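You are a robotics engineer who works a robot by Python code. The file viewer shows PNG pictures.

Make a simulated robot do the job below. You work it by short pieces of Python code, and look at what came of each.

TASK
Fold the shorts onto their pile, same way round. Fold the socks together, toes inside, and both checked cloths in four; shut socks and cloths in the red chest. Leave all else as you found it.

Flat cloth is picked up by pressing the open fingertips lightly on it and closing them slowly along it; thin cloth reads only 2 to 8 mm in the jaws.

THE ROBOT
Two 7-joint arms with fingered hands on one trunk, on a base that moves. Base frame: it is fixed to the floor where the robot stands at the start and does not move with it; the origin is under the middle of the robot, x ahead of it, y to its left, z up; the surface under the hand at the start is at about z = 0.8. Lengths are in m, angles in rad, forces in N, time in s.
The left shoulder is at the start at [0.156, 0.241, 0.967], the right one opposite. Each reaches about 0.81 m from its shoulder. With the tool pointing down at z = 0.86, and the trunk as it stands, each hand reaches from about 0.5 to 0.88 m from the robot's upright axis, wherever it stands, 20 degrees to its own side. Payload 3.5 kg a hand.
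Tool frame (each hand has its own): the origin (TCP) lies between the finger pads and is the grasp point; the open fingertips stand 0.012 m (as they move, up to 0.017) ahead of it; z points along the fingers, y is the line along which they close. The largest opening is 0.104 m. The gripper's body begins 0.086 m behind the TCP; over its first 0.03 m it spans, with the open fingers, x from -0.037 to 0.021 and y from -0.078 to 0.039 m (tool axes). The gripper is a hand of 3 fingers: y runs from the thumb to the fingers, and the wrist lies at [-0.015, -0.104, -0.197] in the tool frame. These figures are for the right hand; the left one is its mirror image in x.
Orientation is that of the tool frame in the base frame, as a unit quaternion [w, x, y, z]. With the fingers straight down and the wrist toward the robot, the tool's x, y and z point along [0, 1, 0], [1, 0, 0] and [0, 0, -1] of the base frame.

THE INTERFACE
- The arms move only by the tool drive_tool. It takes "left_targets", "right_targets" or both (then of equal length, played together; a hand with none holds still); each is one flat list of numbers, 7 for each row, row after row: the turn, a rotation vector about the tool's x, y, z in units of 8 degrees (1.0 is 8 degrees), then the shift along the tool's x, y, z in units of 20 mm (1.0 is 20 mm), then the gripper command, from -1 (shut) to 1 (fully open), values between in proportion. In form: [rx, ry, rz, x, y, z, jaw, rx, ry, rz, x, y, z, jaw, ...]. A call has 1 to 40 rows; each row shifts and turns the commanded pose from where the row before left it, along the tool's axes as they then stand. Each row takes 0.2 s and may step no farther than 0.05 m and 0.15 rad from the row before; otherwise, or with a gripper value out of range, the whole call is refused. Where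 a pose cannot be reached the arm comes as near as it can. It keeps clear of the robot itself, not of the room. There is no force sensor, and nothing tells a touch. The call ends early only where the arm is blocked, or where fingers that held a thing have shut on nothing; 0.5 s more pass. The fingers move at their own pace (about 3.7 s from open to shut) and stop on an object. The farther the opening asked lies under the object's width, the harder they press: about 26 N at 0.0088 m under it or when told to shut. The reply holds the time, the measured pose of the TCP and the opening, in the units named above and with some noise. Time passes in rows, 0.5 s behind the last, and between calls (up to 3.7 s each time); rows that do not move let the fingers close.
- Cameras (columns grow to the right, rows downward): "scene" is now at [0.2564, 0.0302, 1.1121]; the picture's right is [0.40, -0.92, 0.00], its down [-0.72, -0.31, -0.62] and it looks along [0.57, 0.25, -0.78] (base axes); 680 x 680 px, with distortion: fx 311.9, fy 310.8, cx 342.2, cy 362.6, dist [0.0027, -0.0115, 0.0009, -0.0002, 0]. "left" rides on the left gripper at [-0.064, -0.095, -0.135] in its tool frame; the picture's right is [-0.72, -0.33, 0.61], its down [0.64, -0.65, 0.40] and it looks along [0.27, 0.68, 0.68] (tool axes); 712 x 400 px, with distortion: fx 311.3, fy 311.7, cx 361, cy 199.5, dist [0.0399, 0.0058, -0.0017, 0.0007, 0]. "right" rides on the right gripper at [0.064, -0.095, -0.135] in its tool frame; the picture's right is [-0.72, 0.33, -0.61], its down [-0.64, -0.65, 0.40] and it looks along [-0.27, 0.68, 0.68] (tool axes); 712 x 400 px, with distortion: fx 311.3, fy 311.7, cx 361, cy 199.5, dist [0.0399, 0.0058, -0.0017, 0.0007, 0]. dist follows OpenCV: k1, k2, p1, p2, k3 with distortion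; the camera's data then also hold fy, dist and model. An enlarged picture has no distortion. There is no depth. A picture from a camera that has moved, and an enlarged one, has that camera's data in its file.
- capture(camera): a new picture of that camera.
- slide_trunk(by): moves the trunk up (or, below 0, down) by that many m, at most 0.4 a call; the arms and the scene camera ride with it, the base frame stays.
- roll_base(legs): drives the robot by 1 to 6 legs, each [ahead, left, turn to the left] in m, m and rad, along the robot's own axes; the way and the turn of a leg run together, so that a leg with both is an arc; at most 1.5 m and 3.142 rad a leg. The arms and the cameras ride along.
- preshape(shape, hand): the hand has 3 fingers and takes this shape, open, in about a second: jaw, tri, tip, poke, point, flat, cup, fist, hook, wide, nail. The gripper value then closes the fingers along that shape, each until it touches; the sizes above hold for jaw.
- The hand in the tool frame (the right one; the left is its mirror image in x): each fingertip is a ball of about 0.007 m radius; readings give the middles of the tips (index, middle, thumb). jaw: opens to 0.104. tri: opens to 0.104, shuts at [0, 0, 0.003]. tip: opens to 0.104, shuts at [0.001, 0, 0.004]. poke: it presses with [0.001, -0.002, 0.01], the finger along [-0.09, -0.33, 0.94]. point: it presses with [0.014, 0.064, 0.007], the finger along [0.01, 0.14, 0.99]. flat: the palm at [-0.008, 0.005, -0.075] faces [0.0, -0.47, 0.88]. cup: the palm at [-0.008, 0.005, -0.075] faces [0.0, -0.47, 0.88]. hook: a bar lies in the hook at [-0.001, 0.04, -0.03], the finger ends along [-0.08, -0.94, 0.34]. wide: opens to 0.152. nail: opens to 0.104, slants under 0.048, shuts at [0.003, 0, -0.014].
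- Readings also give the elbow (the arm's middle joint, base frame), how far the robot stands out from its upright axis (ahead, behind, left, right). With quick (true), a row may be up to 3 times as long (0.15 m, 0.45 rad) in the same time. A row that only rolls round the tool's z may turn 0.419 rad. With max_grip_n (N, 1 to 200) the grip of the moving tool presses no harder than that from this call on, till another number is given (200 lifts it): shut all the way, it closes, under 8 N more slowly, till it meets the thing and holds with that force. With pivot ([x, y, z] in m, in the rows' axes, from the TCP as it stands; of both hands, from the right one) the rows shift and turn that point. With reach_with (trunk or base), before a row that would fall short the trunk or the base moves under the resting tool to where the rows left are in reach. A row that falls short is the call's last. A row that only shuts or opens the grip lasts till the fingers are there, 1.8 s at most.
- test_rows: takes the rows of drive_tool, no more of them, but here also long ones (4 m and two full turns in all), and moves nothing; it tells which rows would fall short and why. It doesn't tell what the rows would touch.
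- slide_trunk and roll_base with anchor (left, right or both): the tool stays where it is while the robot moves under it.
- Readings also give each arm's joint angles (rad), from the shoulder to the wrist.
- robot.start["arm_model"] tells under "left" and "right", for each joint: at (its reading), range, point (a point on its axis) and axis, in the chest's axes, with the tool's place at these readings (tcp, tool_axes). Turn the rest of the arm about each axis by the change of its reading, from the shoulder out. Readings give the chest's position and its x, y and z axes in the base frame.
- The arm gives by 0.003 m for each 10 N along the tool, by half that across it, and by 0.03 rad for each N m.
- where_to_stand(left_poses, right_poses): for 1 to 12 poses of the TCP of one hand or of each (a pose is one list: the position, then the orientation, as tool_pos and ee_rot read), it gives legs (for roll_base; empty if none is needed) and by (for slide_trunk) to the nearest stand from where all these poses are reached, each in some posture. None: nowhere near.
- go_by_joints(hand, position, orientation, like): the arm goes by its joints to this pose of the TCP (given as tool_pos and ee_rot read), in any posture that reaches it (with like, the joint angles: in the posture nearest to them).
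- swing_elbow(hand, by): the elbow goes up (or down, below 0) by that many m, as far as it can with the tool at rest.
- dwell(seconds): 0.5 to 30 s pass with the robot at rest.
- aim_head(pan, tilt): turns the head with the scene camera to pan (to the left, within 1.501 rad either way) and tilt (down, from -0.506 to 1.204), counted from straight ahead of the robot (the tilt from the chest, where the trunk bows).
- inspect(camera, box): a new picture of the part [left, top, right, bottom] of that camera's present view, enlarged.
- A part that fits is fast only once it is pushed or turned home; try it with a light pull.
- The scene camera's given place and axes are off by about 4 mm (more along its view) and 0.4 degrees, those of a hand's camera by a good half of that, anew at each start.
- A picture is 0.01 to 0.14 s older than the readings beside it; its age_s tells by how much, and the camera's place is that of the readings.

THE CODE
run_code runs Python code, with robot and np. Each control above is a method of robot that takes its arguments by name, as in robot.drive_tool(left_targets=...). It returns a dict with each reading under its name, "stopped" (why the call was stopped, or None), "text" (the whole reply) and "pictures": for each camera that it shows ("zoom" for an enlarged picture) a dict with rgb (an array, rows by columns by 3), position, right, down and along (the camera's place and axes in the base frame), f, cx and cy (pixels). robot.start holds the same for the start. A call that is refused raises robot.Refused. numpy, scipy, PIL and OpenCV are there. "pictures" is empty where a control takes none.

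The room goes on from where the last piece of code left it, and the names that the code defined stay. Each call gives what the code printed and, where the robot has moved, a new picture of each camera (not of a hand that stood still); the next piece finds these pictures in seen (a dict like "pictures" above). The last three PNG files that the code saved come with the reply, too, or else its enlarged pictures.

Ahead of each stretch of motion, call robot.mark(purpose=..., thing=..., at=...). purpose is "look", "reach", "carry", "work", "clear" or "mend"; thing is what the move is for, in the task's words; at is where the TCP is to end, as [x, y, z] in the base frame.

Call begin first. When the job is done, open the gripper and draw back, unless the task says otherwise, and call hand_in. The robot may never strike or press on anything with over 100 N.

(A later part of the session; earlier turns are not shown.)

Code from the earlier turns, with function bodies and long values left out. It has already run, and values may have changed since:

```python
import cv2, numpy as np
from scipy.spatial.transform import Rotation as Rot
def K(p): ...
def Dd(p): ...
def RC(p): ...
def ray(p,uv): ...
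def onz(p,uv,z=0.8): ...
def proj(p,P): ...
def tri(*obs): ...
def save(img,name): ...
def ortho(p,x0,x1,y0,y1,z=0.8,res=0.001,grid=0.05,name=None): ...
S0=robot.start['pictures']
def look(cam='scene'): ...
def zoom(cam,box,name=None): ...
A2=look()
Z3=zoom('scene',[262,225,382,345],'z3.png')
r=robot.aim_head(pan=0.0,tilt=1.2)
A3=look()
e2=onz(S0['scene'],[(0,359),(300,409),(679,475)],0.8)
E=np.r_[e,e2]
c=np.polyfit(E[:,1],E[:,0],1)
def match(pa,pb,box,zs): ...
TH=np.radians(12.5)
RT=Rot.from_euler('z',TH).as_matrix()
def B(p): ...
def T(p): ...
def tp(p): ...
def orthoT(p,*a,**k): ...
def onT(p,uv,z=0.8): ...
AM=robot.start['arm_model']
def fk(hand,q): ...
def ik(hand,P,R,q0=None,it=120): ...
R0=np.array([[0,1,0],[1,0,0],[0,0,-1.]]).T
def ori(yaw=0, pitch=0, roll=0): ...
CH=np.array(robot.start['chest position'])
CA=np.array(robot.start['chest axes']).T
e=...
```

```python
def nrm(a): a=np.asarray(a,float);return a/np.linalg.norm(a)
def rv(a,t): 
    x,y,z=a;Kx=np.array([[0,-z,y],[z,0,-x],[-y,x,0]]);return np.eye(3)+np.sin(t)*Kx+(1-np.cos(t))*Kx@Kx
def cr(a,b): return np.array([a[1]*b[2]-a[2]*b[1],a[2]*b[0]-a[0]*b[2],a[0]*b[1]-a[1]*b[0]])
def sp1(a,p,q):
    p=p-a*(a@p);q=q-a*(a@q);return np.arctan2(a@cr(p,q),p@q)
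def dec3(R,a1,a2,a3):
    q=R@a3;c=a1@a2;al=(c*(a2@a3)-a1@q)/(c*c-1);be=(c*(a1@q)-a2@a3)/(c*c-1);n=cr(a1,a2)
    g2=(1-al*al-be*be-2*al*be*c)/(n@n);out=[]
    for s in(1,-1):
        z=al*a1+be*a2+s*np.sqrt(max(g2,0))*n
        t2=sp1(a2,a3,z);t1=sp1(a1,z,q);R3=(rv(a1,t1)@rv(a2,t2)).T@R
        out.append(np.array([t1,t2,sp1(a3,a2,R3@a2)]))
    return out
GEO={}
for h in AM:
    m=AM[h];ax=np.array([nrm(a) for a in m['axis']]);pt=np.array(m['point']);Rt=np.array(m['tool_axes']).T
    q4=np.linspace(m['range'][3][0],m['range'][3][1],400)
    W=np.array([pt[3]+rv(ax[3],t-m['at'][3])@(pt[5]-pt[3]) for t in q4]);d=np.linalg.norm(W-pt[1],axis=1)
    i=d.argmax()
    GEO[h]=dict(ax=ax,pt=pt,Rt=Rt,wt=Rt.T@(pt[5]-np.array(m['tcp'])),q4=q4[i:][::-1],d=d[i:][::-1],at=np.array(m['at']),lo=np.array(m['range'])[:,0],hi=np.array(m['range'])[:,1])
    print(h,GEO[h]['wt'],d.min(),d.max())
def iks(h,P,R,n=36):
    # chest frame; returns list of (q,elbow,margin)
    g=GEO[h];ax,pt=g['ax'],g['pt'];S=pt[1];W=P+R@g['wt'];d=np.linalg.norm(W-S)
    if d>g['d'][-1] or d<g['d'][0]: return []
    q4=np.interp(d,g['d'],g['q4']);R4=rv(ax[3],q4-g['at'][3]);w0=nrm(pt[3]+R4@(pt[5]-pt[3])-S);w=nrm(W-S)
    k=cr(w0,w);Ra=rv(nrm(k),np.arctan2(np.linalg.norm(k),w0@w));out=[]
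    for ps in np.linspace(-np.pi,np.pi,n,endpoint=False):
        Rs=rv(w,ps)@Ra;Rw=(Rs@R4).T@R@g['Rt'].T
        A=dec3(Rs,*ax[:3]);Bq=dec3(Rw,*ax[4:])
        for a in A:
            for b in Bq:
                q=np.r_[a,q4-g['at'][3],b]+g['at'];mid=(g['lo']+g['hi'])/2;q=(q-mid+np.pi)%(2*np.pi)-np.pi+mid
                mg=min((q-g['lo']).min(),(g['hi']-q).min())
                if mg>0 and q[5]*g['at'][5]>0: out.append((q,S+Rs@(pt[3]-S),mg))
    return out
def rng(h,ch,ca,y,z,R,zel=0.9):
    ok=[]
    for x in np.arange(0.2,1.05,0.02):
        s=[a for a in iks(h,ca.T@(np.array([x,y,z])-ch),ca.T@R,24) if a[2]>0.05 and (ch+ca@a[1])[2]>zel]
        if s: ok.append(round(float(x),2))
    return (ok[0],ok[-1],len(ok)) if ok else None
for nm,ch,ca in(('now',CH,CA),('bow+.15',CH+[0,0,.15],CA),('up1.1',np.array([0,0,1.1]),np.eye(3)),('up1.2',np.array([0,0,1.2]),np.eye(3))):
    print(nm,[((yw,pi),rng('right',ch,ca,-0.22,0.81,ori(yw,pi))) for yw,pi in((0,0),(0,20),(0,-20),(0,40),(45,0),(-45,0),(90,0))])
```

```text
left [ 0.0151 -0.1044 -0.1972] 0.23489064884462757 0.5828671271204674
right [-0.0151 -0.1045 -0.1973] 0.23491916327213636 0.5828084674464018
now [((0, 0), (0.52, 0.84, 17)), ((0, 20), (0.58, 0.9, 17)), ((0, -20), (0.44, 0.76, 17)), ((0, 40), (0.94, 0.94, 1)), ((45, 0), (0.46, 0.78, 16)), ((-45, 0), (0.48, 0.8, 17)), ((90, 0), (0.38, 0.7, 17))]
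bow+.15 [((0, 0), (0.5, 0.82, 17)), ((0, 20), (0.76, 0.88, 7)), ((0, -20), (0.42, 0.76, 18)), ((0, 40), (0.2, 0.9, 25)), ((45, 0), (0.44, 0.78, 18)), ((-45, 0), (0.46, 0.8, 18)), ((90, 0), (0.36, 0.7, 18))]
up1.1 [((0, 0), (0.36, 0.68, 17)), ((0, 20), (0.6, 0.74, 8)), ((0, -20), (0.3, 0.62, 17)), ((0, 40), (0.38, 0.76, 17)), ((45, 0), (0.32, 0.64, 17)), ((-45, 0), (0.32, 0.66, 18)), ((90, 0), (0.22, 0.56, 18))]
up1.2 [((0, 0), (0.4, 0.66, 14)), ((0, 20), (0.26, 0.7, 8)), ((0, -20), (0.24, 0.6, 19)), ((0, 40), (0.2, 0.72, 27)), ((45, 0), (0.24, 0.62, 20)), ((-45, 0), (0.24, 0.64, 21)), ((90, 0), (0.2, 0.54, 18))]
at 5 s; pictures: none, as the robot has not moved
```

```python
def wallview(p,u,v0,v1,z0,z1,res=0.002):
    q=tp(p);M=np.array([[0,0,1],[0,1,0],[-1,0,0.]])  # x'=z, y'=v, z'=-u
    for k in('position','right','down','along'): q[k]=M@q[k]
    return ortho(q,z0,z1,v0,v1,z=-u,res=res,grid=0)
for u in (1.12,1.15,1.18,1.21,1.25,1.3):
    a=cv2.cvtColor(wallview(S0['scene'],u,-0.35,0.05,0.88,1.08),cv2.COLOR_RGB2GRAY).astype(np.float32)
    b=cv2.cvtColor(wallview(S0['left'],u,-0.35,0.05,0.88,1.08),cv2.COLOR_RGB2GRAY).astype(np.float32)
    a2=cv2.cvtColor(wallview(S0['scene'],u,-0.7,-0.4,0.88,1.02),cv2.COLOR_RGB2GRAY).astype(np.float32)
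    b2=cv2.cvtColor(wallview(S0['right'],u,-0.7,-0.4,0.88,1.02),cv2.COLOR_RGB2GRAY).astype(np.float32)
    o=[]
    for x,y in((a,b),(a2,b2)):
        x=cv2.GaussianBlur(x,(0,0),1.5)-cv2.GaussianBlur(x,(0,0),10);y=cv2.GaussianBlur(y,(0,0),1.5)-cv2.GaussianBlur(y,(0,0),10)
        m=18;res=cv2.matchTemplate(x,y[m:-m,m:-m],cv2.TM_CCOEFF_NORMED);_,mx,_,loc=cv2.minMaxLoc(res);o.append((round(mx,2),loc[0]-m,loc[1]-m))
    print(u,o)
ST=dict(robot.start); CMD={}
def q2R(q): return Rot.from_quat([q[1],q[2],q[3],q[0]]).as_matrix()
def meas(h): return T(ST[h+'_tool_pos']),RT.T@q2R(ST[h+'_ee_rot'])
def ypr(R):
    e=Rot.from_matrix(R@R0.T).as_euler('ZYX',degrees=True);return np.round([e[0],-e[1],e[2]],1)
def sync(hs=('left','right')):
    for h in hs:
        p,R=meas(h);CMD[h]=(p,R,CMD[h][2] if h in CMD else 0.104)
sync()
def upd(r):
    for k,v in r.items():
        if k not in('pictures','text'): ST[k]=v
def base(): 
    x,y,h=ST['robot x, y, heading'];p=T([x,y,0]);return np.array([p[0],p[1],np.degrees(h-TH)])
def status(hs=('left','right')):
    for h in hs:
        p,R=meas(h);print(h,'p',p,'ypr',ypr(R),'w',ST[h+'_width'],'cmd-meas mm',np.round((CMD[h][0]-p)*1000,1),'elbow',T(ST[h+'_elbow']),'q',ST[h+'_joint angles'])
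    print('base',base(),'chest',T(ST['chest position']),'t',ST['clock'],'stopped',ST.get('stopped'))
def tips(h):
    p,R=meas(h);return p+np.array(ST[h+'_fingertips'])@R.T
def jc(w): return float(np.clip(w/0.104*2-1,-1,1))
from scipy.interpolate import PchipInterpolator,CubicSpline
from scipy.spatial.transform import Slerp
def path(h,wps,n=None,step=0.035,rstep=0.11,ease=True):
    """wps: list of (pos,R,width[,t]); None keeps the last. Smooth path from the commanded pose."""
    P=[CMD[h][0]];Rs=[CMD[h][1]];W=[CMD[h][2]];tt=[0]
    for w in wps:
        P.append(P[-1] if w[0] is None else np.array(w[0],float));Rs.append(Rs[-1] if w[1] is None else w[1]);W.append(W[-1] if w[2] is None else w[2])
        d=max(np.linalg.norm(P[-1]-P[-2])/step,Rot.from_matrix(Rs[-2].T@Rs[-1]).magnitude()/rstep,0.3)
        tt.append(tt[-1]+(w[3] if len(w)>3 else d))
    tt=np.array(tt,float);need=int(np.ceil(tt[-1]*(1.25 if ease else 1)-1e-6))
    if n is None: n=max(need,1)
    s=np.arange(1,n+1)/n
    if ease:
        a=0.2;s=np.where(s<a,s*s/(2*a),np.where(s>1-a,1-a-(1-s)**2/(2*a),s-a/2))/(1-a)
    s=np.clip(s*tt[-1],0,tt[-1])
    pp=PchipInterpolator(tt,np.array(P))(s);rr=Slerp(tt,Rot.from_matrix(np.array(Rs)))(s).as_matrix()
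    ww=[W[min(max(np.searchsorted(tt,x-1e-9),1),len(W)-1)] for x in s]
    return [(pp[i],rr[i],ww[i]) for i in range(n)]
def rows(h,poses,start=None):
    p,R,_=start or CMD[h];out=[]
    for q,Q,w in poses:
        out+=list(Rot.from_matrix(R.T@Q).as_rotvec()/np.radians(8))+list(R.T@(q-p)/0.02)+[jc(w)];p,R=q,Q
    return [float(x) for x in out]
def both(L,Rr,**k):
    n=max(len(path('left',L,**k)),len(path('right',Rr,**k)));return dict(left=path('left',L,n=n,**k),right=path('right',Rr,n=n,**k))
def test(**hp):
    r=robot.test_rows(**{h+'_targets':rows(h,p[:40]) for h,p in hp.items()});print(r['text'])
def drive(left=None,right=None,quiet=False,**k):
    hp={h:p for h,p in(('left',left),('right',right)) if p is not None};n=len(next(iter(hp.values())))
    for i in range(0,n,40):
        r=robot.drive_tool(**{h+'_targets':rows(h,p[i:i+40]) for h,p in hp.items()},**k);upd(r)
        for h,p in hp.items(): CMD[h]=p[i:i+40][-1]
        extra=[l for l in r['text'].split('\n') if l.split(':')[0] not in ST]
        if extra: print('\n'.join(extra))
        if r['stopped'] or any(np.linalg.norm(CMD[h][0]-meas(h)[0])>0.015 for h in hp):
            print('STOPPED/SHORT',r['stopped']);status(tuple(hp));sync(tuple(hp));raise RuntimeError('short')
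    if not quiet: status(tuple(hp))
    return r
def mark(purpose,thing,at): robot.mark(purpose=purpose,thing=thing,at=[float(x) for x in B(at)])
def leg(u,v,h):
    b=base();a=np.radians(b[2]);d=np.array([u,v])-b[:2];dh=np.radians(h-b[2])
    loc=np.array([np.cos(a)*d[0]+np.sin(a)*d[1],-np.sin(a)*d[0]+np.cos(a)*d[1]])
    if abs(dh)>1e-3:
        V=np.array([[np.sin(dh),-(1-np.cos(dh))],[1-np.cos(dh),np.sin(dh)]])/dh;loc=np.linalg.solve(V,loc)
    return [float(loc[0]),float(loc[1]),float(dh)]
def roll(u,v,h,**k):
    r=robot.roll_base(legs=[leg(u,v,h)],**k);upd(r)
    extra=[l for l in r['text'].split('\n') if l.split(':')[0] not in ST]
    if extra: print('\n'.join(extra))
    sync();status();return r
upd(r);status();print(leg(0.19,0.28,10))
```

```text
1.12 [(0.13, 15, -16), (0.22, -4, 3)]
1.15 [(0.14, 15, -14), (0.23, -2, 1)]
1.18 [(0.14, 14, -13), (0.16, 1, 1)]
1.21 [(0.14, 14, -12), (0.15, -9, -18)]
1.25 [(0.14, 12, -13), (0.1, -6, -18)]
1.3 [(0.15, 14, -10), (0.07, 18, -15)]
left p [0.5379 0.1811 1.0129] ypr [-12.4  -0.   -0.2] w 0.1037 cmd-meas mm [0. 0. 0.] elbow [0.3652 0.4414 1.058 ] q [2.639, 1.187, -1.401, 2.1, 1.682, -1.737, 0.925]
right p [ 0.4365 -0.2684  1.022 ] ypr [-12.5  -0.2  -0. ] w 0.1035 cmd-meas mm [0. 0. 0.] elbow [ 0.2233 -0.4992  1.12  ] q [2.67, 0.806, -1.412, 2.084, -1.429, 1.728, -1.85]
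base [  0.0021  -0.0015 -12.5   ] chest [ 0.1338 -0.0297  0.9745] t 5.3 stopped None
[0.1828605348141674, 0.2873701453107723, 0.39269908169872414]
at 5 s; pictures: none, as the robot has not moved
```

```python
for dx,dy in ((0.34,-0.07),(0.355,-0.07),(0.37,-0.07),(0.385,-0.07),(0.42,-0.07)):
    print(0.4843+dx, robot.test_rows(right_targets=[0,0,0,dy/0.02,dx/0.02,0.21/0.02,1])['text'].split('\n')[0])
for dx in (0.0,-0.05,-0.1):
    print(0.4843+dx, robot.test_rows(right_targets=[0,0,0,-0.07/0.02,dx/0.02,0.21/0.02,1])['text'].split('\n')[0])
for z in (0.6,1.3,1.5):
    print(z, robot.test_rows(right_targets=[0,0,0,-0.07/0.02,0.3/0.02,(1.022-z)/0.02,1])['text'].split('\n')[0])
```

```text
0.8243 every row is in reach
0.8392999999999999 every row is in reach
0.8543000000000001 right hand would fall short: row 1 (row 1: joint 7 at its end (1 is at the shoulder); short by 0.016 m and 0.0 rad; the last pose is in reach with the trunk moved by -0.05 m; with reach_with the robot looks for a place from which the rows are in reach)
0.8693 right hand would fall short: row 1 (row 1: joint 7 at its end (1 is at the shoulder); short by 0.033 m and 0.0 rad; no clear posture reaches the last pose from here; it does with the base 0.1 m ahead and 0.0 to the left; it does with the tool turned by [0.0, -0.524, 0.0] rad about the base axes; with reach_with the robot looks for a place from which the rows are in reach)
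0.9043 right hand would fall short: row 1 (row 1: joint 7 at its end (1 is at the shoulder); short by 0.075 m and 0.0 rad; no clear posture reaches the last pose from here; it does with the base 0.2 m ahead and 0.0 to the left; with reach_with the robot looks for a place from which the rows are in reach)
0.4843 right hand would fall short: row 1 (row 1: joint 4 at its end (1 is at the shoulder); short by 0.023 m and 0.0 rad; the last pose is in reach with the trunk moved by 0.05 m; with reach_with the robot looks for a place from which the rows are in reach)
0.4343 right hand would fall short: row 1 (row 1: joint 4 at its end (1 is at the shoulder); short by 0.092 m and 0.0 rad; the last pose is in reach with the trunk moved by 0.15 m; with reach_with the robot looks for a place from which the rows are in reach)
0.3843 right hand would fall short: row 1 (row 1: joint 4 at its end (1 is at the shoulder); short by 0.127 m and 0.0 rad; the last pose is in reach with the trunk moved by 0.2 m; with reach_with the robot looks for a place from which the rows are in reach)
0.6 every row is in reach
1.3 right hand would fall short: row 1 (row 1: joint 7 at its end (1 is at the shoulder); short by 0.166 m and 0.0 rad; no clear posture reaches the last pose from here; it does with the base 0.2 m ahead and 0.0 to the left and the trunk moved by 0.15; with reach_with the robot looks for a place from which the rows are in reach)
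1.5 right hand would fall short: row 1 (row 1: the arm is stretched; short by 0.32 m and 0.0 rad; no clear posture reaches the last pose from here; it does with the base 0.3 m ahead and 0.0 to the left and the trunk moved by 0.3; with reach_with the robot looks for a place from which the rows are in reach)
at 5 s; pictures: scene
```

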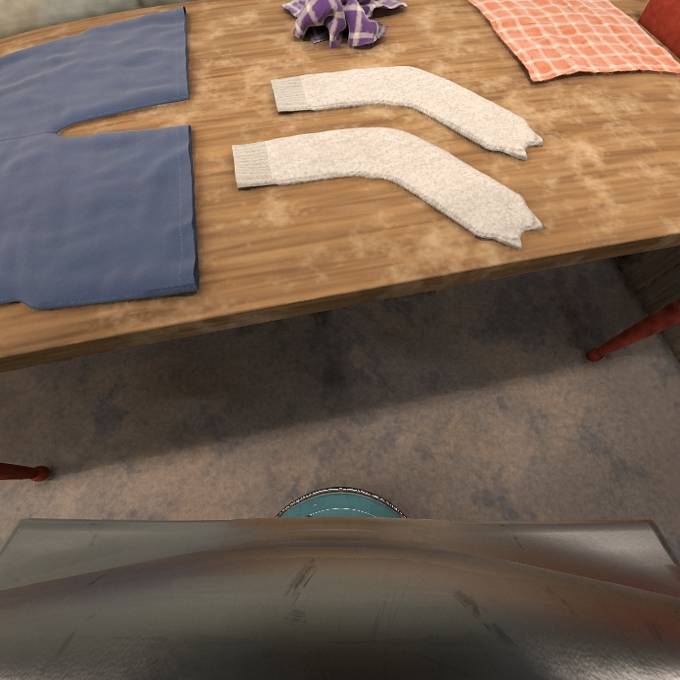

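```python
mark('reach','shorts',[0.72,0.2,1.02])
r=roll(0.2,0.285,9)
A4=look()
r=robot.aim_head(pan=-0.16,tilt=0.62);upd(r)
A5=look();save(A4['rgb'],'a1.png')
a=orthoT(A5,0.38,1.2,-0.2,0.95,z=0.805,res=0.001,name='o1.png')
```

```text
left p [0.6306 0.598  1.0129] ypr [ 6.6 -0.  -0.2] w 0.1037 cmd-meas mm [0. 0. 0.] elbow [0.3826 0.7879 1.058 ] q [2.639, 1.187, -1.401, 2.1, 1.682, -1.737, 0.925]
right p [0.6808 0.1399 1.0219] ypr [ 6.5 -0.1 -0.1] w 0.1037 cmd-meas mm [0. 0. 0.] elbow [ 0.5542 -0.1475  1.12  ] q [2.67, 0.806, -1.412, 2.084, -1.429, 1.728, -1.85]
base [0.1829 0.2487 6.6368] chest [0.3169 0.2674 0.9745] t 12.1 stopped stopped in leg 1: the robot was blocked (the scanner: something stands in the base's way); the commanded pose is now the measured one
at 13 s; pictures: scene, right, left, a1.png, o1.png
```

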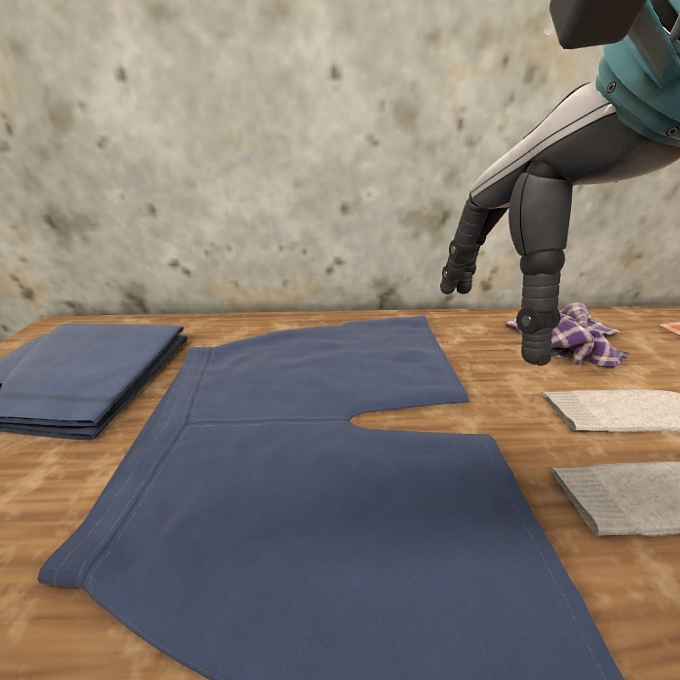

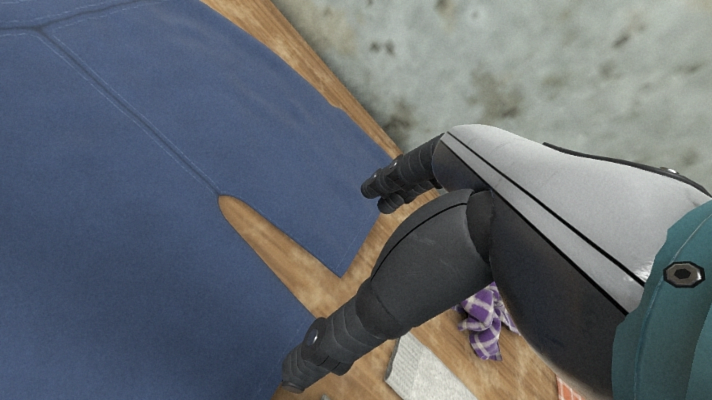

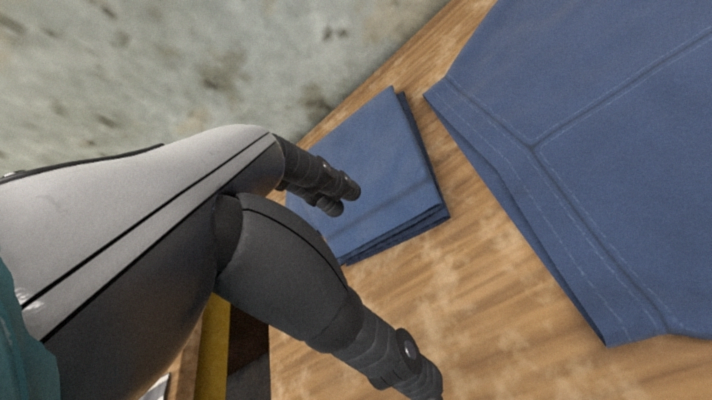

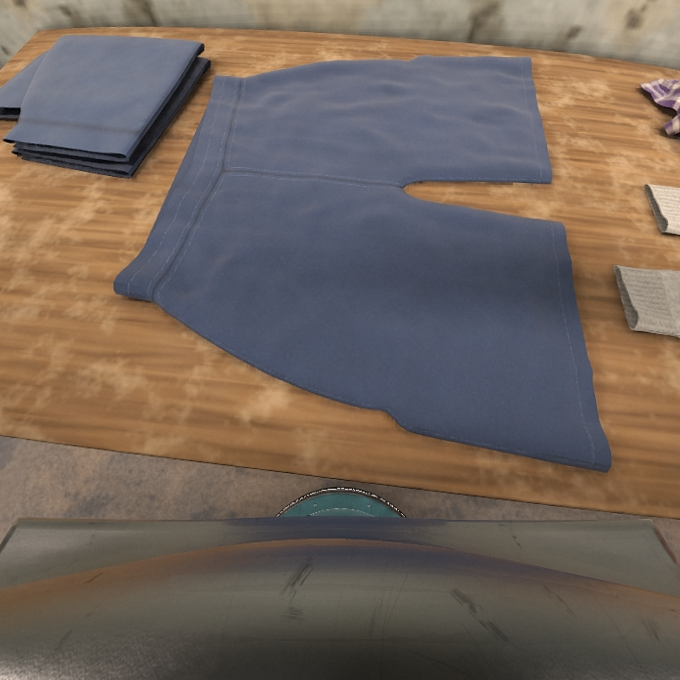

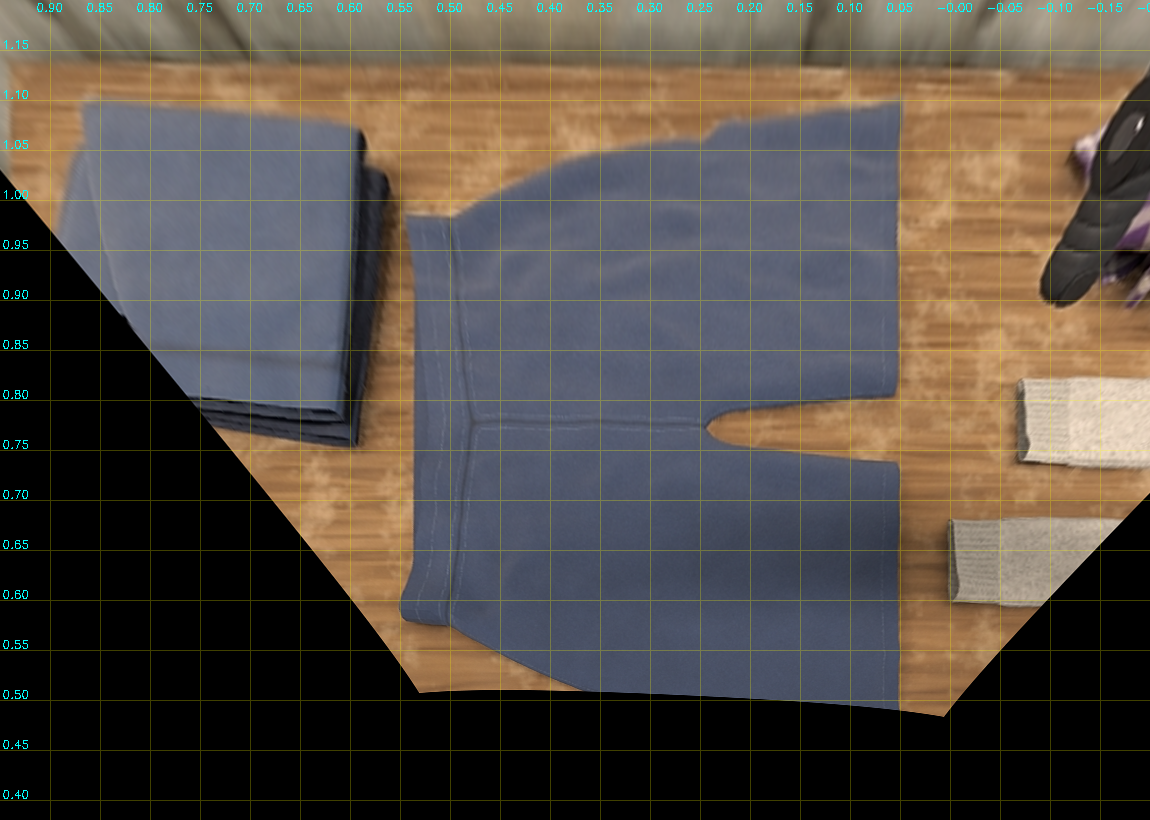

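```python
mark('reach','shorts',[0.69,0.18,1.02])
b=base();r=roll(b[0],b[1],11.5)
L=[((0.90,0.525,0.92),ori(0),0.05),((0.95,0.512,0.86),None,None),((0.95,0.512,0.812),None,None)]
Rr=[((0.98,0.09,0.93),ori(0),0.05),((1.06,0.082,0.86),None,None),((1.06,0.082,0.812),None,None)]
test(**both(L,Rr))
```

```text
left p [0.6005 0.6341 1.0128] ypr [11.3  0.1 -0.1] w 0.1037 cmd-meas mm [0. 0. 0.] elbow [0.3376 0.8019 1.058 ] q [2.639, 1.189, -1.401, 2.1, 1.682, -1.737, 0.925]
right p [0.6883 0.1817 1.022 ] ypr [11.2 -0.2  0. ] w 0.1037 cmd-meas mm [0. 0. 0.] elbow [ 0.5861 -0.1146  1.12  ] q [2.67, 0.806, -1.412, 2.084, -1.429, 1.728, -1.85]
base [ 0.1827  0.2514 10.9913] chest [0.3152 0.2786 0.9745] t 14.5 stopped None
every row is in reach
left fingertips at the last pose, as now bent (base frame): [[0.874, 0.712, 0.808], [0.872, 0.729, 0.807], [0.759, 0.692, 0.81]]
right fingertips at the last pose, as now bent (base frame): [[1.073, 0.328, 0.81], [1.078, 0.312, 0.809], [0.96, 0.297, 0.81]]
at 15 s; pictures: scene, right, left
```

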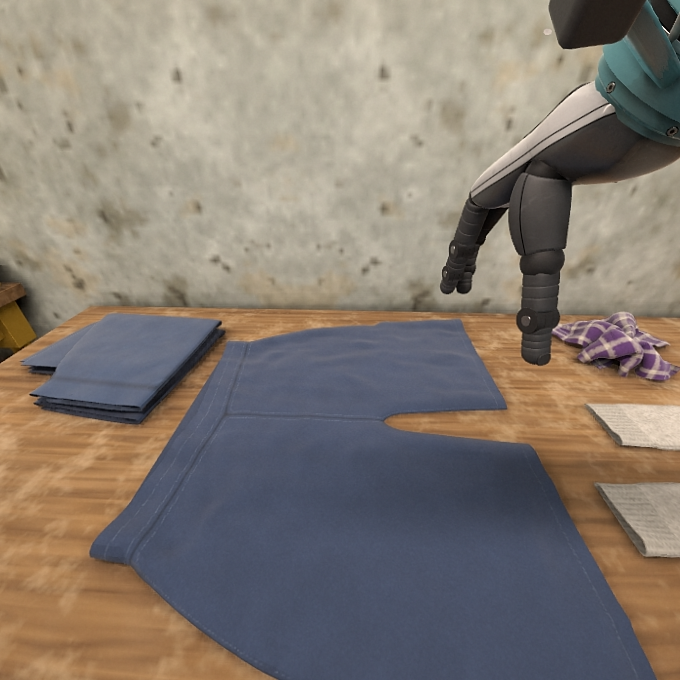

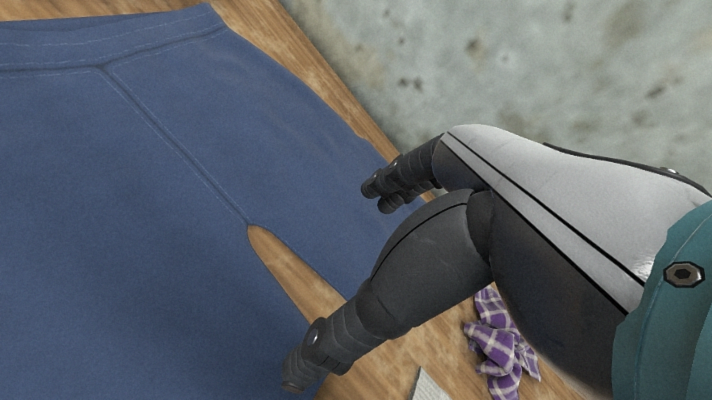

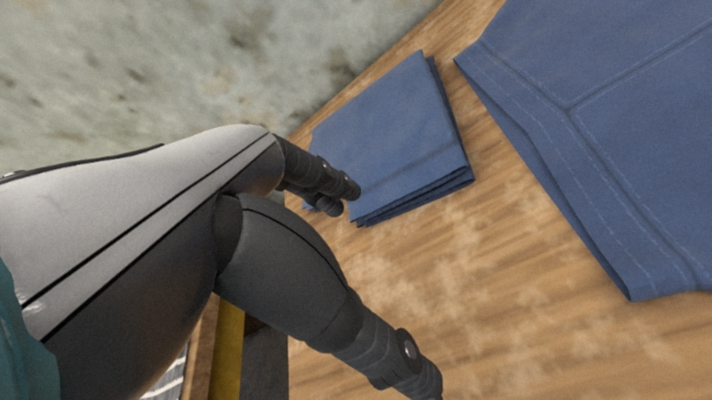

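```python
S1=dict(seen)
def triT(*o):
    x,e=tri(*o);return T(x),np.round(np.array(e)*1000,1)
print('waist far corner',triT((S1['scene'],(227,341)),(S1['left'],(454,58)),(S1['right'],(208,3))))
print('waist near corner',triT((S1['scene'],(91,549)),(S1['left'],(630,302))))
print('crotch',triT((S1['scene'],(383,420)),(S1['right'],(248,227)),(S0['scene'],(253,234))))
print('seam cross',triT((S1['scene'],(226,414)),(S1['right'],(101,68)),(S1['left'],(569,110))))
print('pile far right top',triT((S1['scene'],(221,321)),(S1['left'],(421,50)),(A4,(203,43))))
print('pile near right top',triT((S1['scene'],(143,407)),(S1['left'],(470,166)),(Z3,(283,400))))
print('pile near right bottom',triT((S1['scene'],(141,423)),(S1['left'],(474,182)),(Z3,(266,455))))
print('pile near left top',triT((S1['scene'],(31,394)),(Z3,(69,302))))
print('pile hem corner',triT((S1['scene'],(21,364)),(Z3,(84,240))))
print('pile far left',triT((S1['scene'],(112,314)),(Z3,(358,178))))
for u in (1.12,1.15,1.18,1.21,1.25,1.3,1.4):
    a=cv2.cvtColor(wallview(S0['scene'],u,-0.45,0.15,0.9,1.15),cv2.COLOR_RGB2GRAY).astype(np.float32)
    b=cv2.cvtColor(wallview(S1['scene'],u,-0.45,0.15,0.9,1.15),cv2.COLOR_RGB2GRAY).astype(np.float32)
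    a=cv2.cvtColor(wallview(S0['scene'],u,0.0,0.5,0.86,1.1),cv2.COLOR_RGB2GRAY).astype(np.float32)
    b=cv2.cvtColor(wallview(S1['scene'],u,0.0,0.5,0.86,1.1),cv2.COLOR_RGB2GRAY).astype(np.float32)
    x=cv2.GaussianBlur(a,(0,0),1.5)-cv2.GaussianBlur(a,(0,0),10);y=cv2.GaussianBlur(b,(0,0),1.5)-cv2.GaussianBlur(b,(0,0),10)
    m=25;res=cv2.matchTemplate(x,y[m:-m,m:-m],cv2.TM_CCOEFF_NORMED);_,mx,_,loc=cv2.minMaxLoc(res);print(u,(round(mx,2),loc[0]-m,loc[1]-m))
Z=zoom('scene',[180,290,300,410],'z1.png');Z=zoom('scene',[50,480,170,600],'z2.png')
```

```text
waist far corner (array([0.9634, 0.5281, 0.8168]), array([6.2, 2.1, 4.8]))
waist near corner (array([0.5764, 0.5314, 0.8247]), array([1.4, 1.4]))
crotch (array([0.7739, 0.2419, 0.8045]), array([2. , 4.1, 2.3]))
seam cross (array([0.7737, 0.4677, 0.8083]), array([5.3, 4.6, 2.7]))
pile far right top (array([1.012 , 0.5589, 0.8346]), array([1. , 1.7, 2.3]))
pile near right top (array([0.7597, 0.581 , 0.8299]), array([2. , 1.3, 0.9]))
pile near right bottom (array([0.754 , 0.5891, 0.8035]), array([2.7, 1. , 1.8]))
pile near left top (array([0.7977, 0.7878, 0.8166]), array([0.3, 0.3]))
pile hem corner (array([0.8871, 0.8908, 0.8077]), array([0.9, 0.9]))
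pile far left (array([1.0623, 0.8289, 0.8201]), array([0.8, 0.8]))
1.12 (0.46, 7, 1)
1.15 (0.49, 1, 0)
1.18 (0.5, -5, -1)
1.21 (0.56, -10, -2)
1.25 (0.59, -17, -3)
1.3 (0.73, -25, -4)
1.4 (0.17, -21, 18)
at 15 s; pictures: z1.png, z2.png
```

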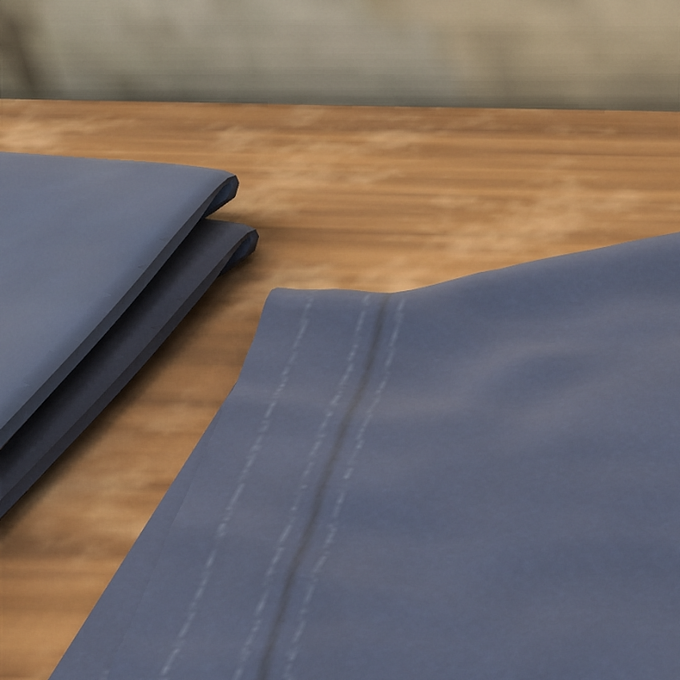

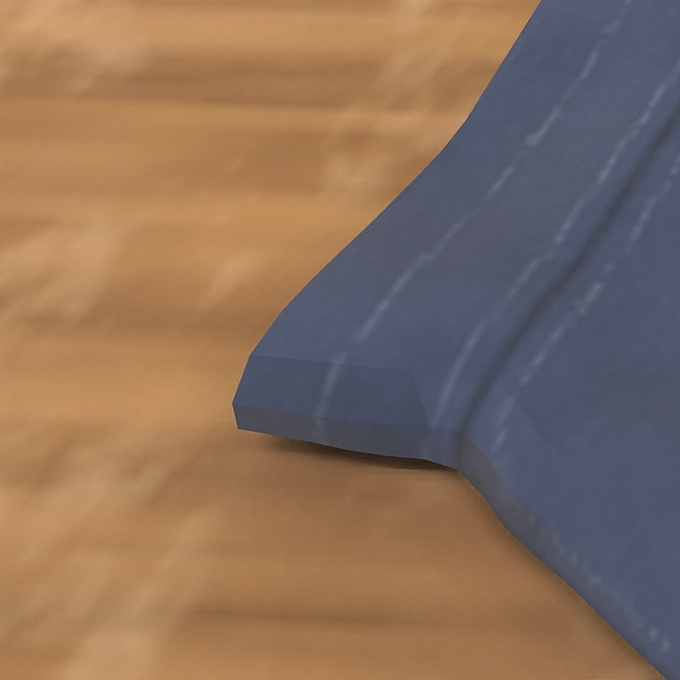

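```python
mark('reach','shorts',[1.06,0.082,0.84])
L=[((0.88,0.53,0.92),ori(0),0.05),((0.945,0.508,0.845),None,None)]
Rr=[((0.98,0.095,0.92),ori(0),0.05),((1.06,0.082,0.84),None,None)]
r=drive(**both(L,Rr))
print(ST['left_fingertips'],ST['right_fingertips'])
```

```text
left p [0.9444 0.5077 0.8442] ypr [-0.2 -0.3  0. ] w 0.0488 cmd-meas mm [0.6 0.3 0.8] elbow [0.5749 0.6018 1.009 ] q [2.101, 0.182, -1.58, 0.764, 1.395, -1.093, 0.438]
right p [1.0606 0.0825 0.8406] ypr [ 0.3 -0.1  0.1] w 0.0499 cmd-meas mm [-0.6 -0.5 -0.6] elbow [0.6806 0.0345 1.003 ] q [2.08, 0.326, -1.545, 0.347, -1.733, 1.07, -2.902]
base [ 0.1827  0.2514 10.9913] chest [0.3151 0.2786 0.9745] t 18.2 stopped None
[[-0.0059, 0.0316, 0.0042], [0.0111, 0.032, 0.0043], [-0.0003, -0.0331, 0.0033]] [[0.0057, 0.0314, 0.0039], [-0.0109, 0.0323, 0.005], [-0.0008, -0.032, 0.0026]]
at 18 s; pictures: scene, right, left
```

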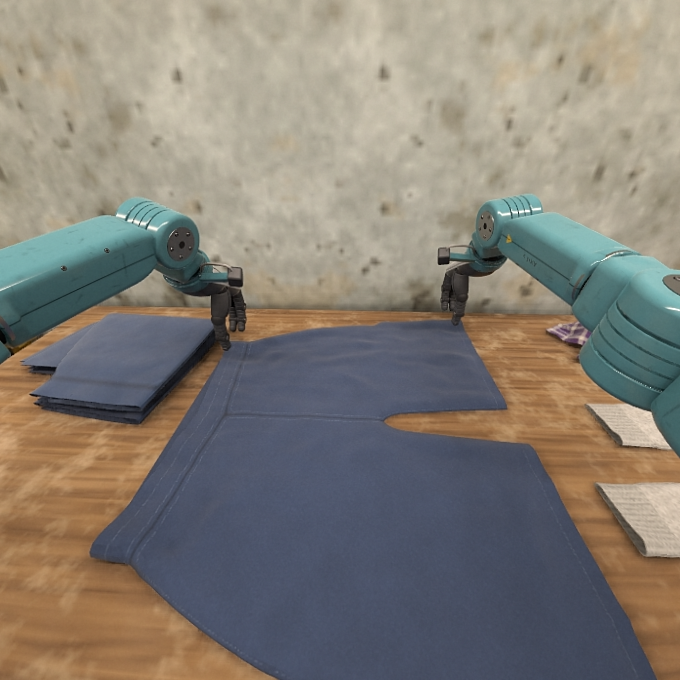

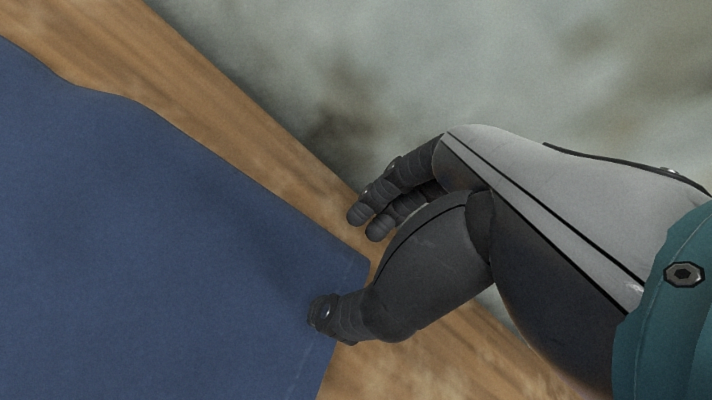

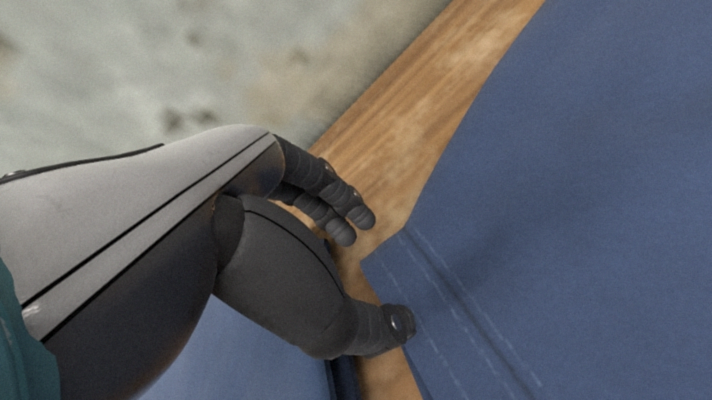

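```python
S2=dict(seen)
print('hem corner',onT(S2['right'],(370,263),0.805),triT((S2['right'],(370,263)),(S1['scene'],(462,320)),(S0['left'],(341,83))))
print('waist corner',onT(S2['left'],(360,262),0.815),triT((S2['left'],(360,262)),(S1['left'],(454,58)),(S1['scene'],(227,341))))
print('waist/hip',onT(S2['left'],(403,229),0.81),triT((S2['left'],(403,229)),(S1['left'],(478,39)),(S1['right'],(225,25))))
print(tips('left'),tips('right'))
print(proj(S2['left'],B(tips('left'))),proj(S2['right'],B(tips('right'))))
```

```text
hem corner [1.0948 0.0498 0.805 ] (array([1.0965, 0.0459, 0.8017]), array([2.2, 3.9, 1.9]))
waist corner [0.9691 0.5299 0.815 ] (array([0.9619, 0.5289, 0.8189]), array([4. , 3.1, 4.7]))
waist/hip [0.9712 0.4928 0.81  ] (array([0.9643, 0.4882, 0.8167]), array([2.8, 2.1, 0.7]))
[[0.9759 0.5017 0.8398]
 [0.9764 0.5187 0.8397]
 [0.9113 0.5075 0.8411]] [[1.092  0.0884 0.8367]
 [1.093  0.0718 0.8355]
 [1.0286 0.0815 0.838 ]]
[[364.1967 216.4203]
 [345.0146 232.6215]
 [399.2309 314.8945]] [[356.8403 216.9251]
 [374.8098 232.65  ]
 [324.6333 313.8537]]
at 18 s; pictures: none, as the robot has not moved
```

```python
mark('reach','shorts',[1.06,0.08,0.811])
L=[((0.944,0.507,0.8115),ori(0,0.5),None,5)]
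Rr=[((1.06,0.08,0.811),ori(0,0.5),None,5)]
r=drive(**both(L,Rr))
print(ST['left_fingertips'],ST['right_fingertips']);print(tips('left'),tips('right'))
```

```text
left p [0.9435 0.5067 0.8137] ypr [-0.2  0.3  0.2] w 0.0488 cmd-meas mm [ 0.5  0.3 -2.2] elbow [0.5737 0.6103 0.993 ] q [2.049, 0.209, -1.593, 0.833, 1.342, -1.038, 0.497]
right p [1.0601 0.0805 0.8133] ypr [0.3 0.3 0.1] w 0.0497 cmd-meas mm [-0.1 -0.5 -2.3] elbow [0.6802 0.0141 0.988 ] q [2.035, 0.396, -1.567, 0.485, -1.763, 1.021, -2.812]
base [ 0.1827  0.2514 10.9913] chest [0.3145 0.2784 0.9748] t 19.9 stopped None
[[-0.0059, 0.0316, 0.0042], [0.0111, 0.032, 0.0043], [-0.0003, -0.0331, 0.0033]] [[0.0057, 0.0314, 0.0039], [-0.0109, 0.0323, 0.005], [-0.0008, -0.032, 0.0026]]
[[0.9751 0.5007 0.8096]
 [0.9756 0.5177 0.8096]
 [0.9104 0.5065 0.8102]] [[1.0915 0.0863 0.8096]
 [1.0925 0.0697 0.8085]
 [1.0282 0.0795 0.8105]]
at 20 s; pictures: scene, right, left
```

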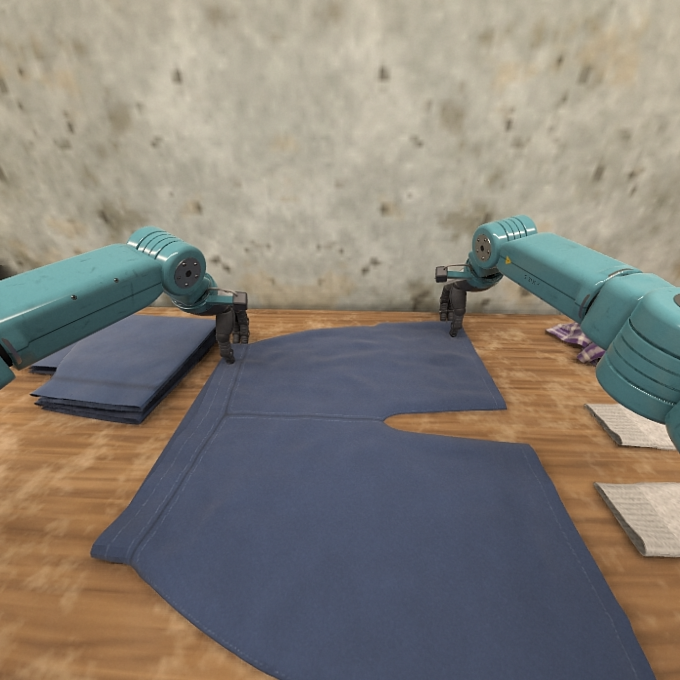

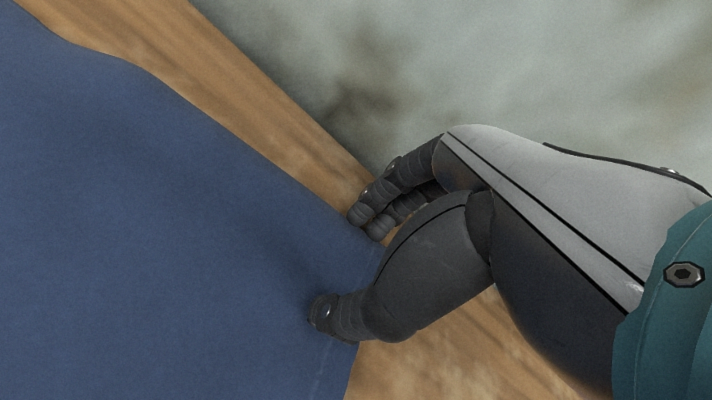

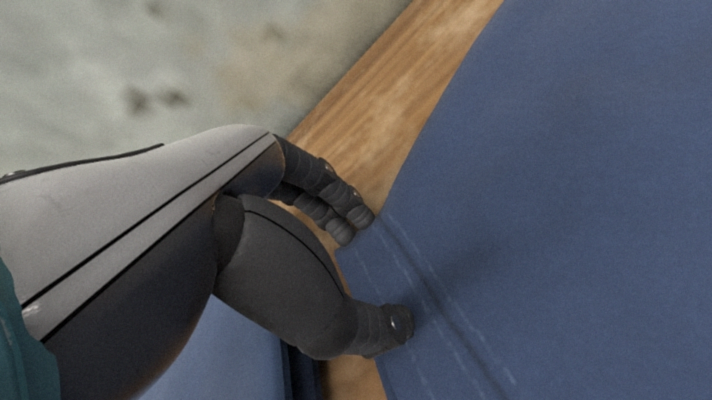

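```python
mark('work','shorts',[1.06,0.08,0.811])
def hold(h,w,n=1): p,R,_=CMD[h];return [(p,R,w)]*n
r=drive(left=hold('left',0,2),right=hold('right',0,2))
print(ST['left_fingertips'],ST['right_fingertips'])
```

```text
left p [0.9429 0.5059 0.8146] ypr [-0.2  0.3  0.1] w 0.0 cmd-meas mm [ 1.1  1.1 -3.1] elbow [0.5737 0.6103 0.993 ] q [2.051, 0.209, -1.593, 0.831, 1.342, -1.042, 0.497]
right p [1.0597 0.0816 0.8144] ypr [0.3 0.4 0.2] w 0.0 cmd-meas mm [ 0.3 -1.6 -3.4] elbow [0.6802 0.0141 0.989 ] q [2.037, 0.398, -1.567, 0.49, -1.763, 1.023, -2.808]
base [ 0.1827  0.2514 10.9913] chest [0.3141 0.2784 0.9747] t 23.0 stopped None
[[-0.0054, 0.0006, 0.0039], [0.0062, 0.0015, 0.0044], [-0.0006, -0.0155, 0.005]] [[0.0061, -0.0012, 0.0034], [-0.0136, 0.0005, 0.0017], [-0.0005, -0.0163, 0.003]]
at 23 s; pictures: scene, right, left
```

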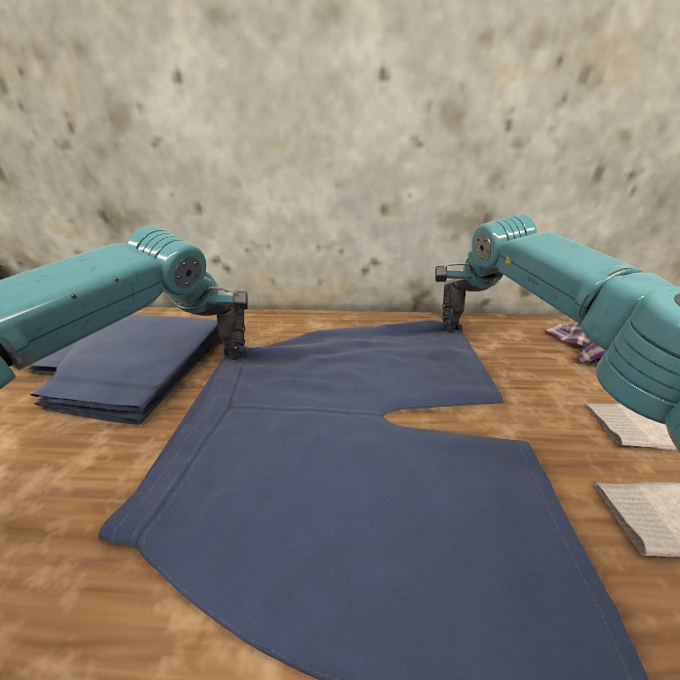

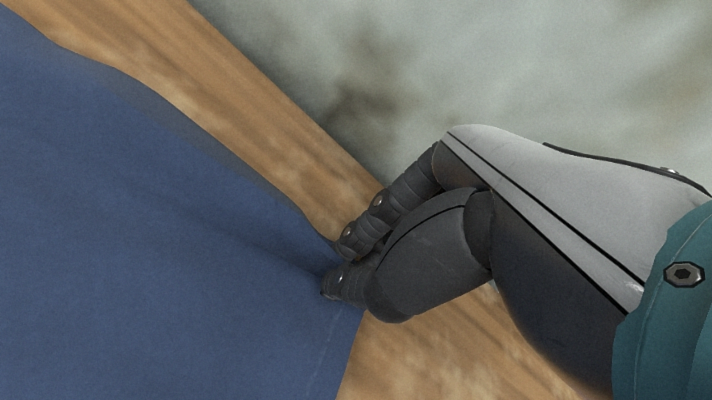

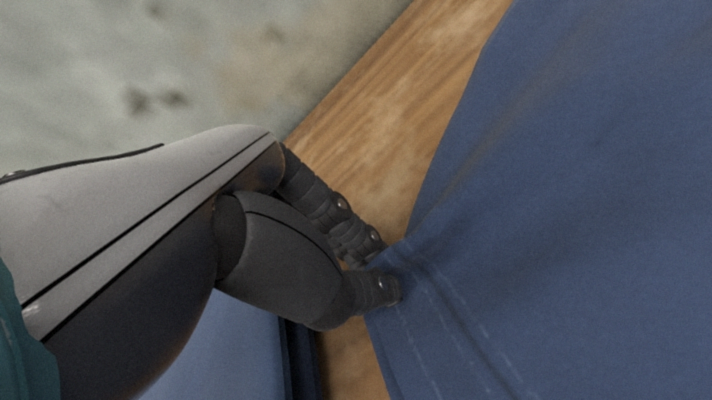

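```python
zoom('right',[280,190,420,330],'z1.png');zoom('left',[300,200,440,340],'z2.png');zoom('scene',[190,290,290,390],'z3.png');
```

```text
at 23 s; pictures: z1.png, z2.png, z3.png
```

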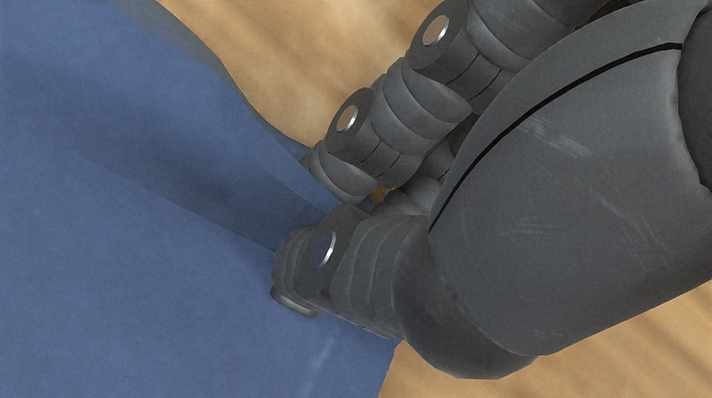

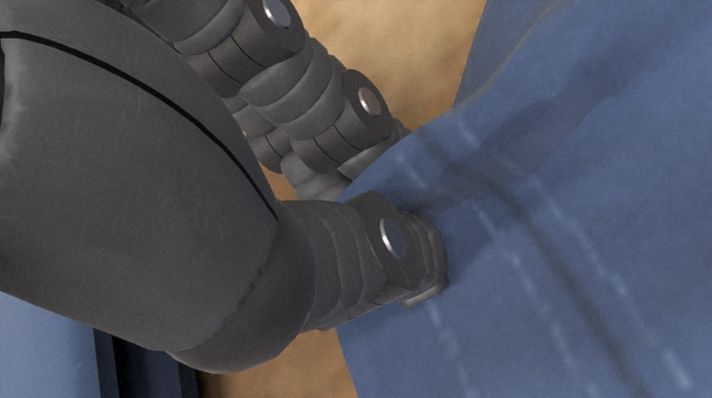

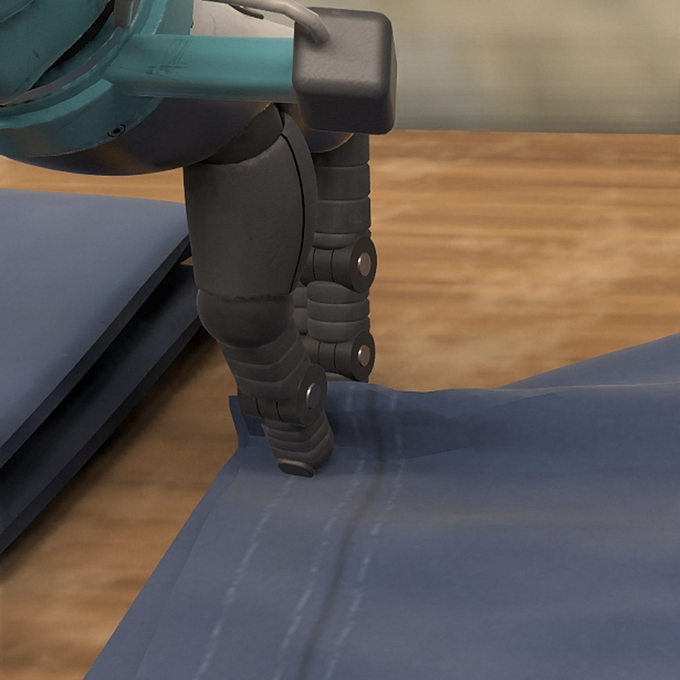

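```python
mark('work','shorts',[1.02,0.08,0.89])
L=[((0.941,0.507,0.83),ori(0),None,2),((0.925,0.507,0.865),ori(0),None,3)]
Rr=[((1.056,0.08,0.835),ori(0),None,2),((1.02,0.08,0.89),ori(0),None,3)]
r=drive(**both(L,Rr))
print(ST['left_fingertips'],ST['right_fingertips'])
```

```text
left p [0.9241 0.506  0.8643] ypr [ 0.  -0.2  0.1] w 0.0 cmd-meas mm [0.9 1.  0.7] elbow [0.5638 0.6259 1.022 ] q [2.149, 0.265, -1.59, 0.946, 1.384, -1.14, 0.539]
right p [1.021  0.0802 0.8903] ypr [ 0.1  0.2 -0. ] w 0.0 cmd-meas mm [-1.  -0.2 -0.3] elbow [ 0.6639 -0.0407  1.028 ] q [2.194, 0.578, -1.59, 0.88, -1.805, 1.208, -2.615]
base [ 0.1827  0.2514 10.9913] chest [0.3153 0.2784 0.9745] t 24.9 stopped None
[[-0.0054, 0.0006, 0.0039], [0.0062, 0.0015, 0.0044], [-0.0006, -0.0155, 0.005]] [[0.0061, -0.0012, 0.0034], [-0.0072, -0.0018, 0.0025], [0.0009, -0.0154, 0.0027]]
at 25 s; pictures: scene, right, left
```

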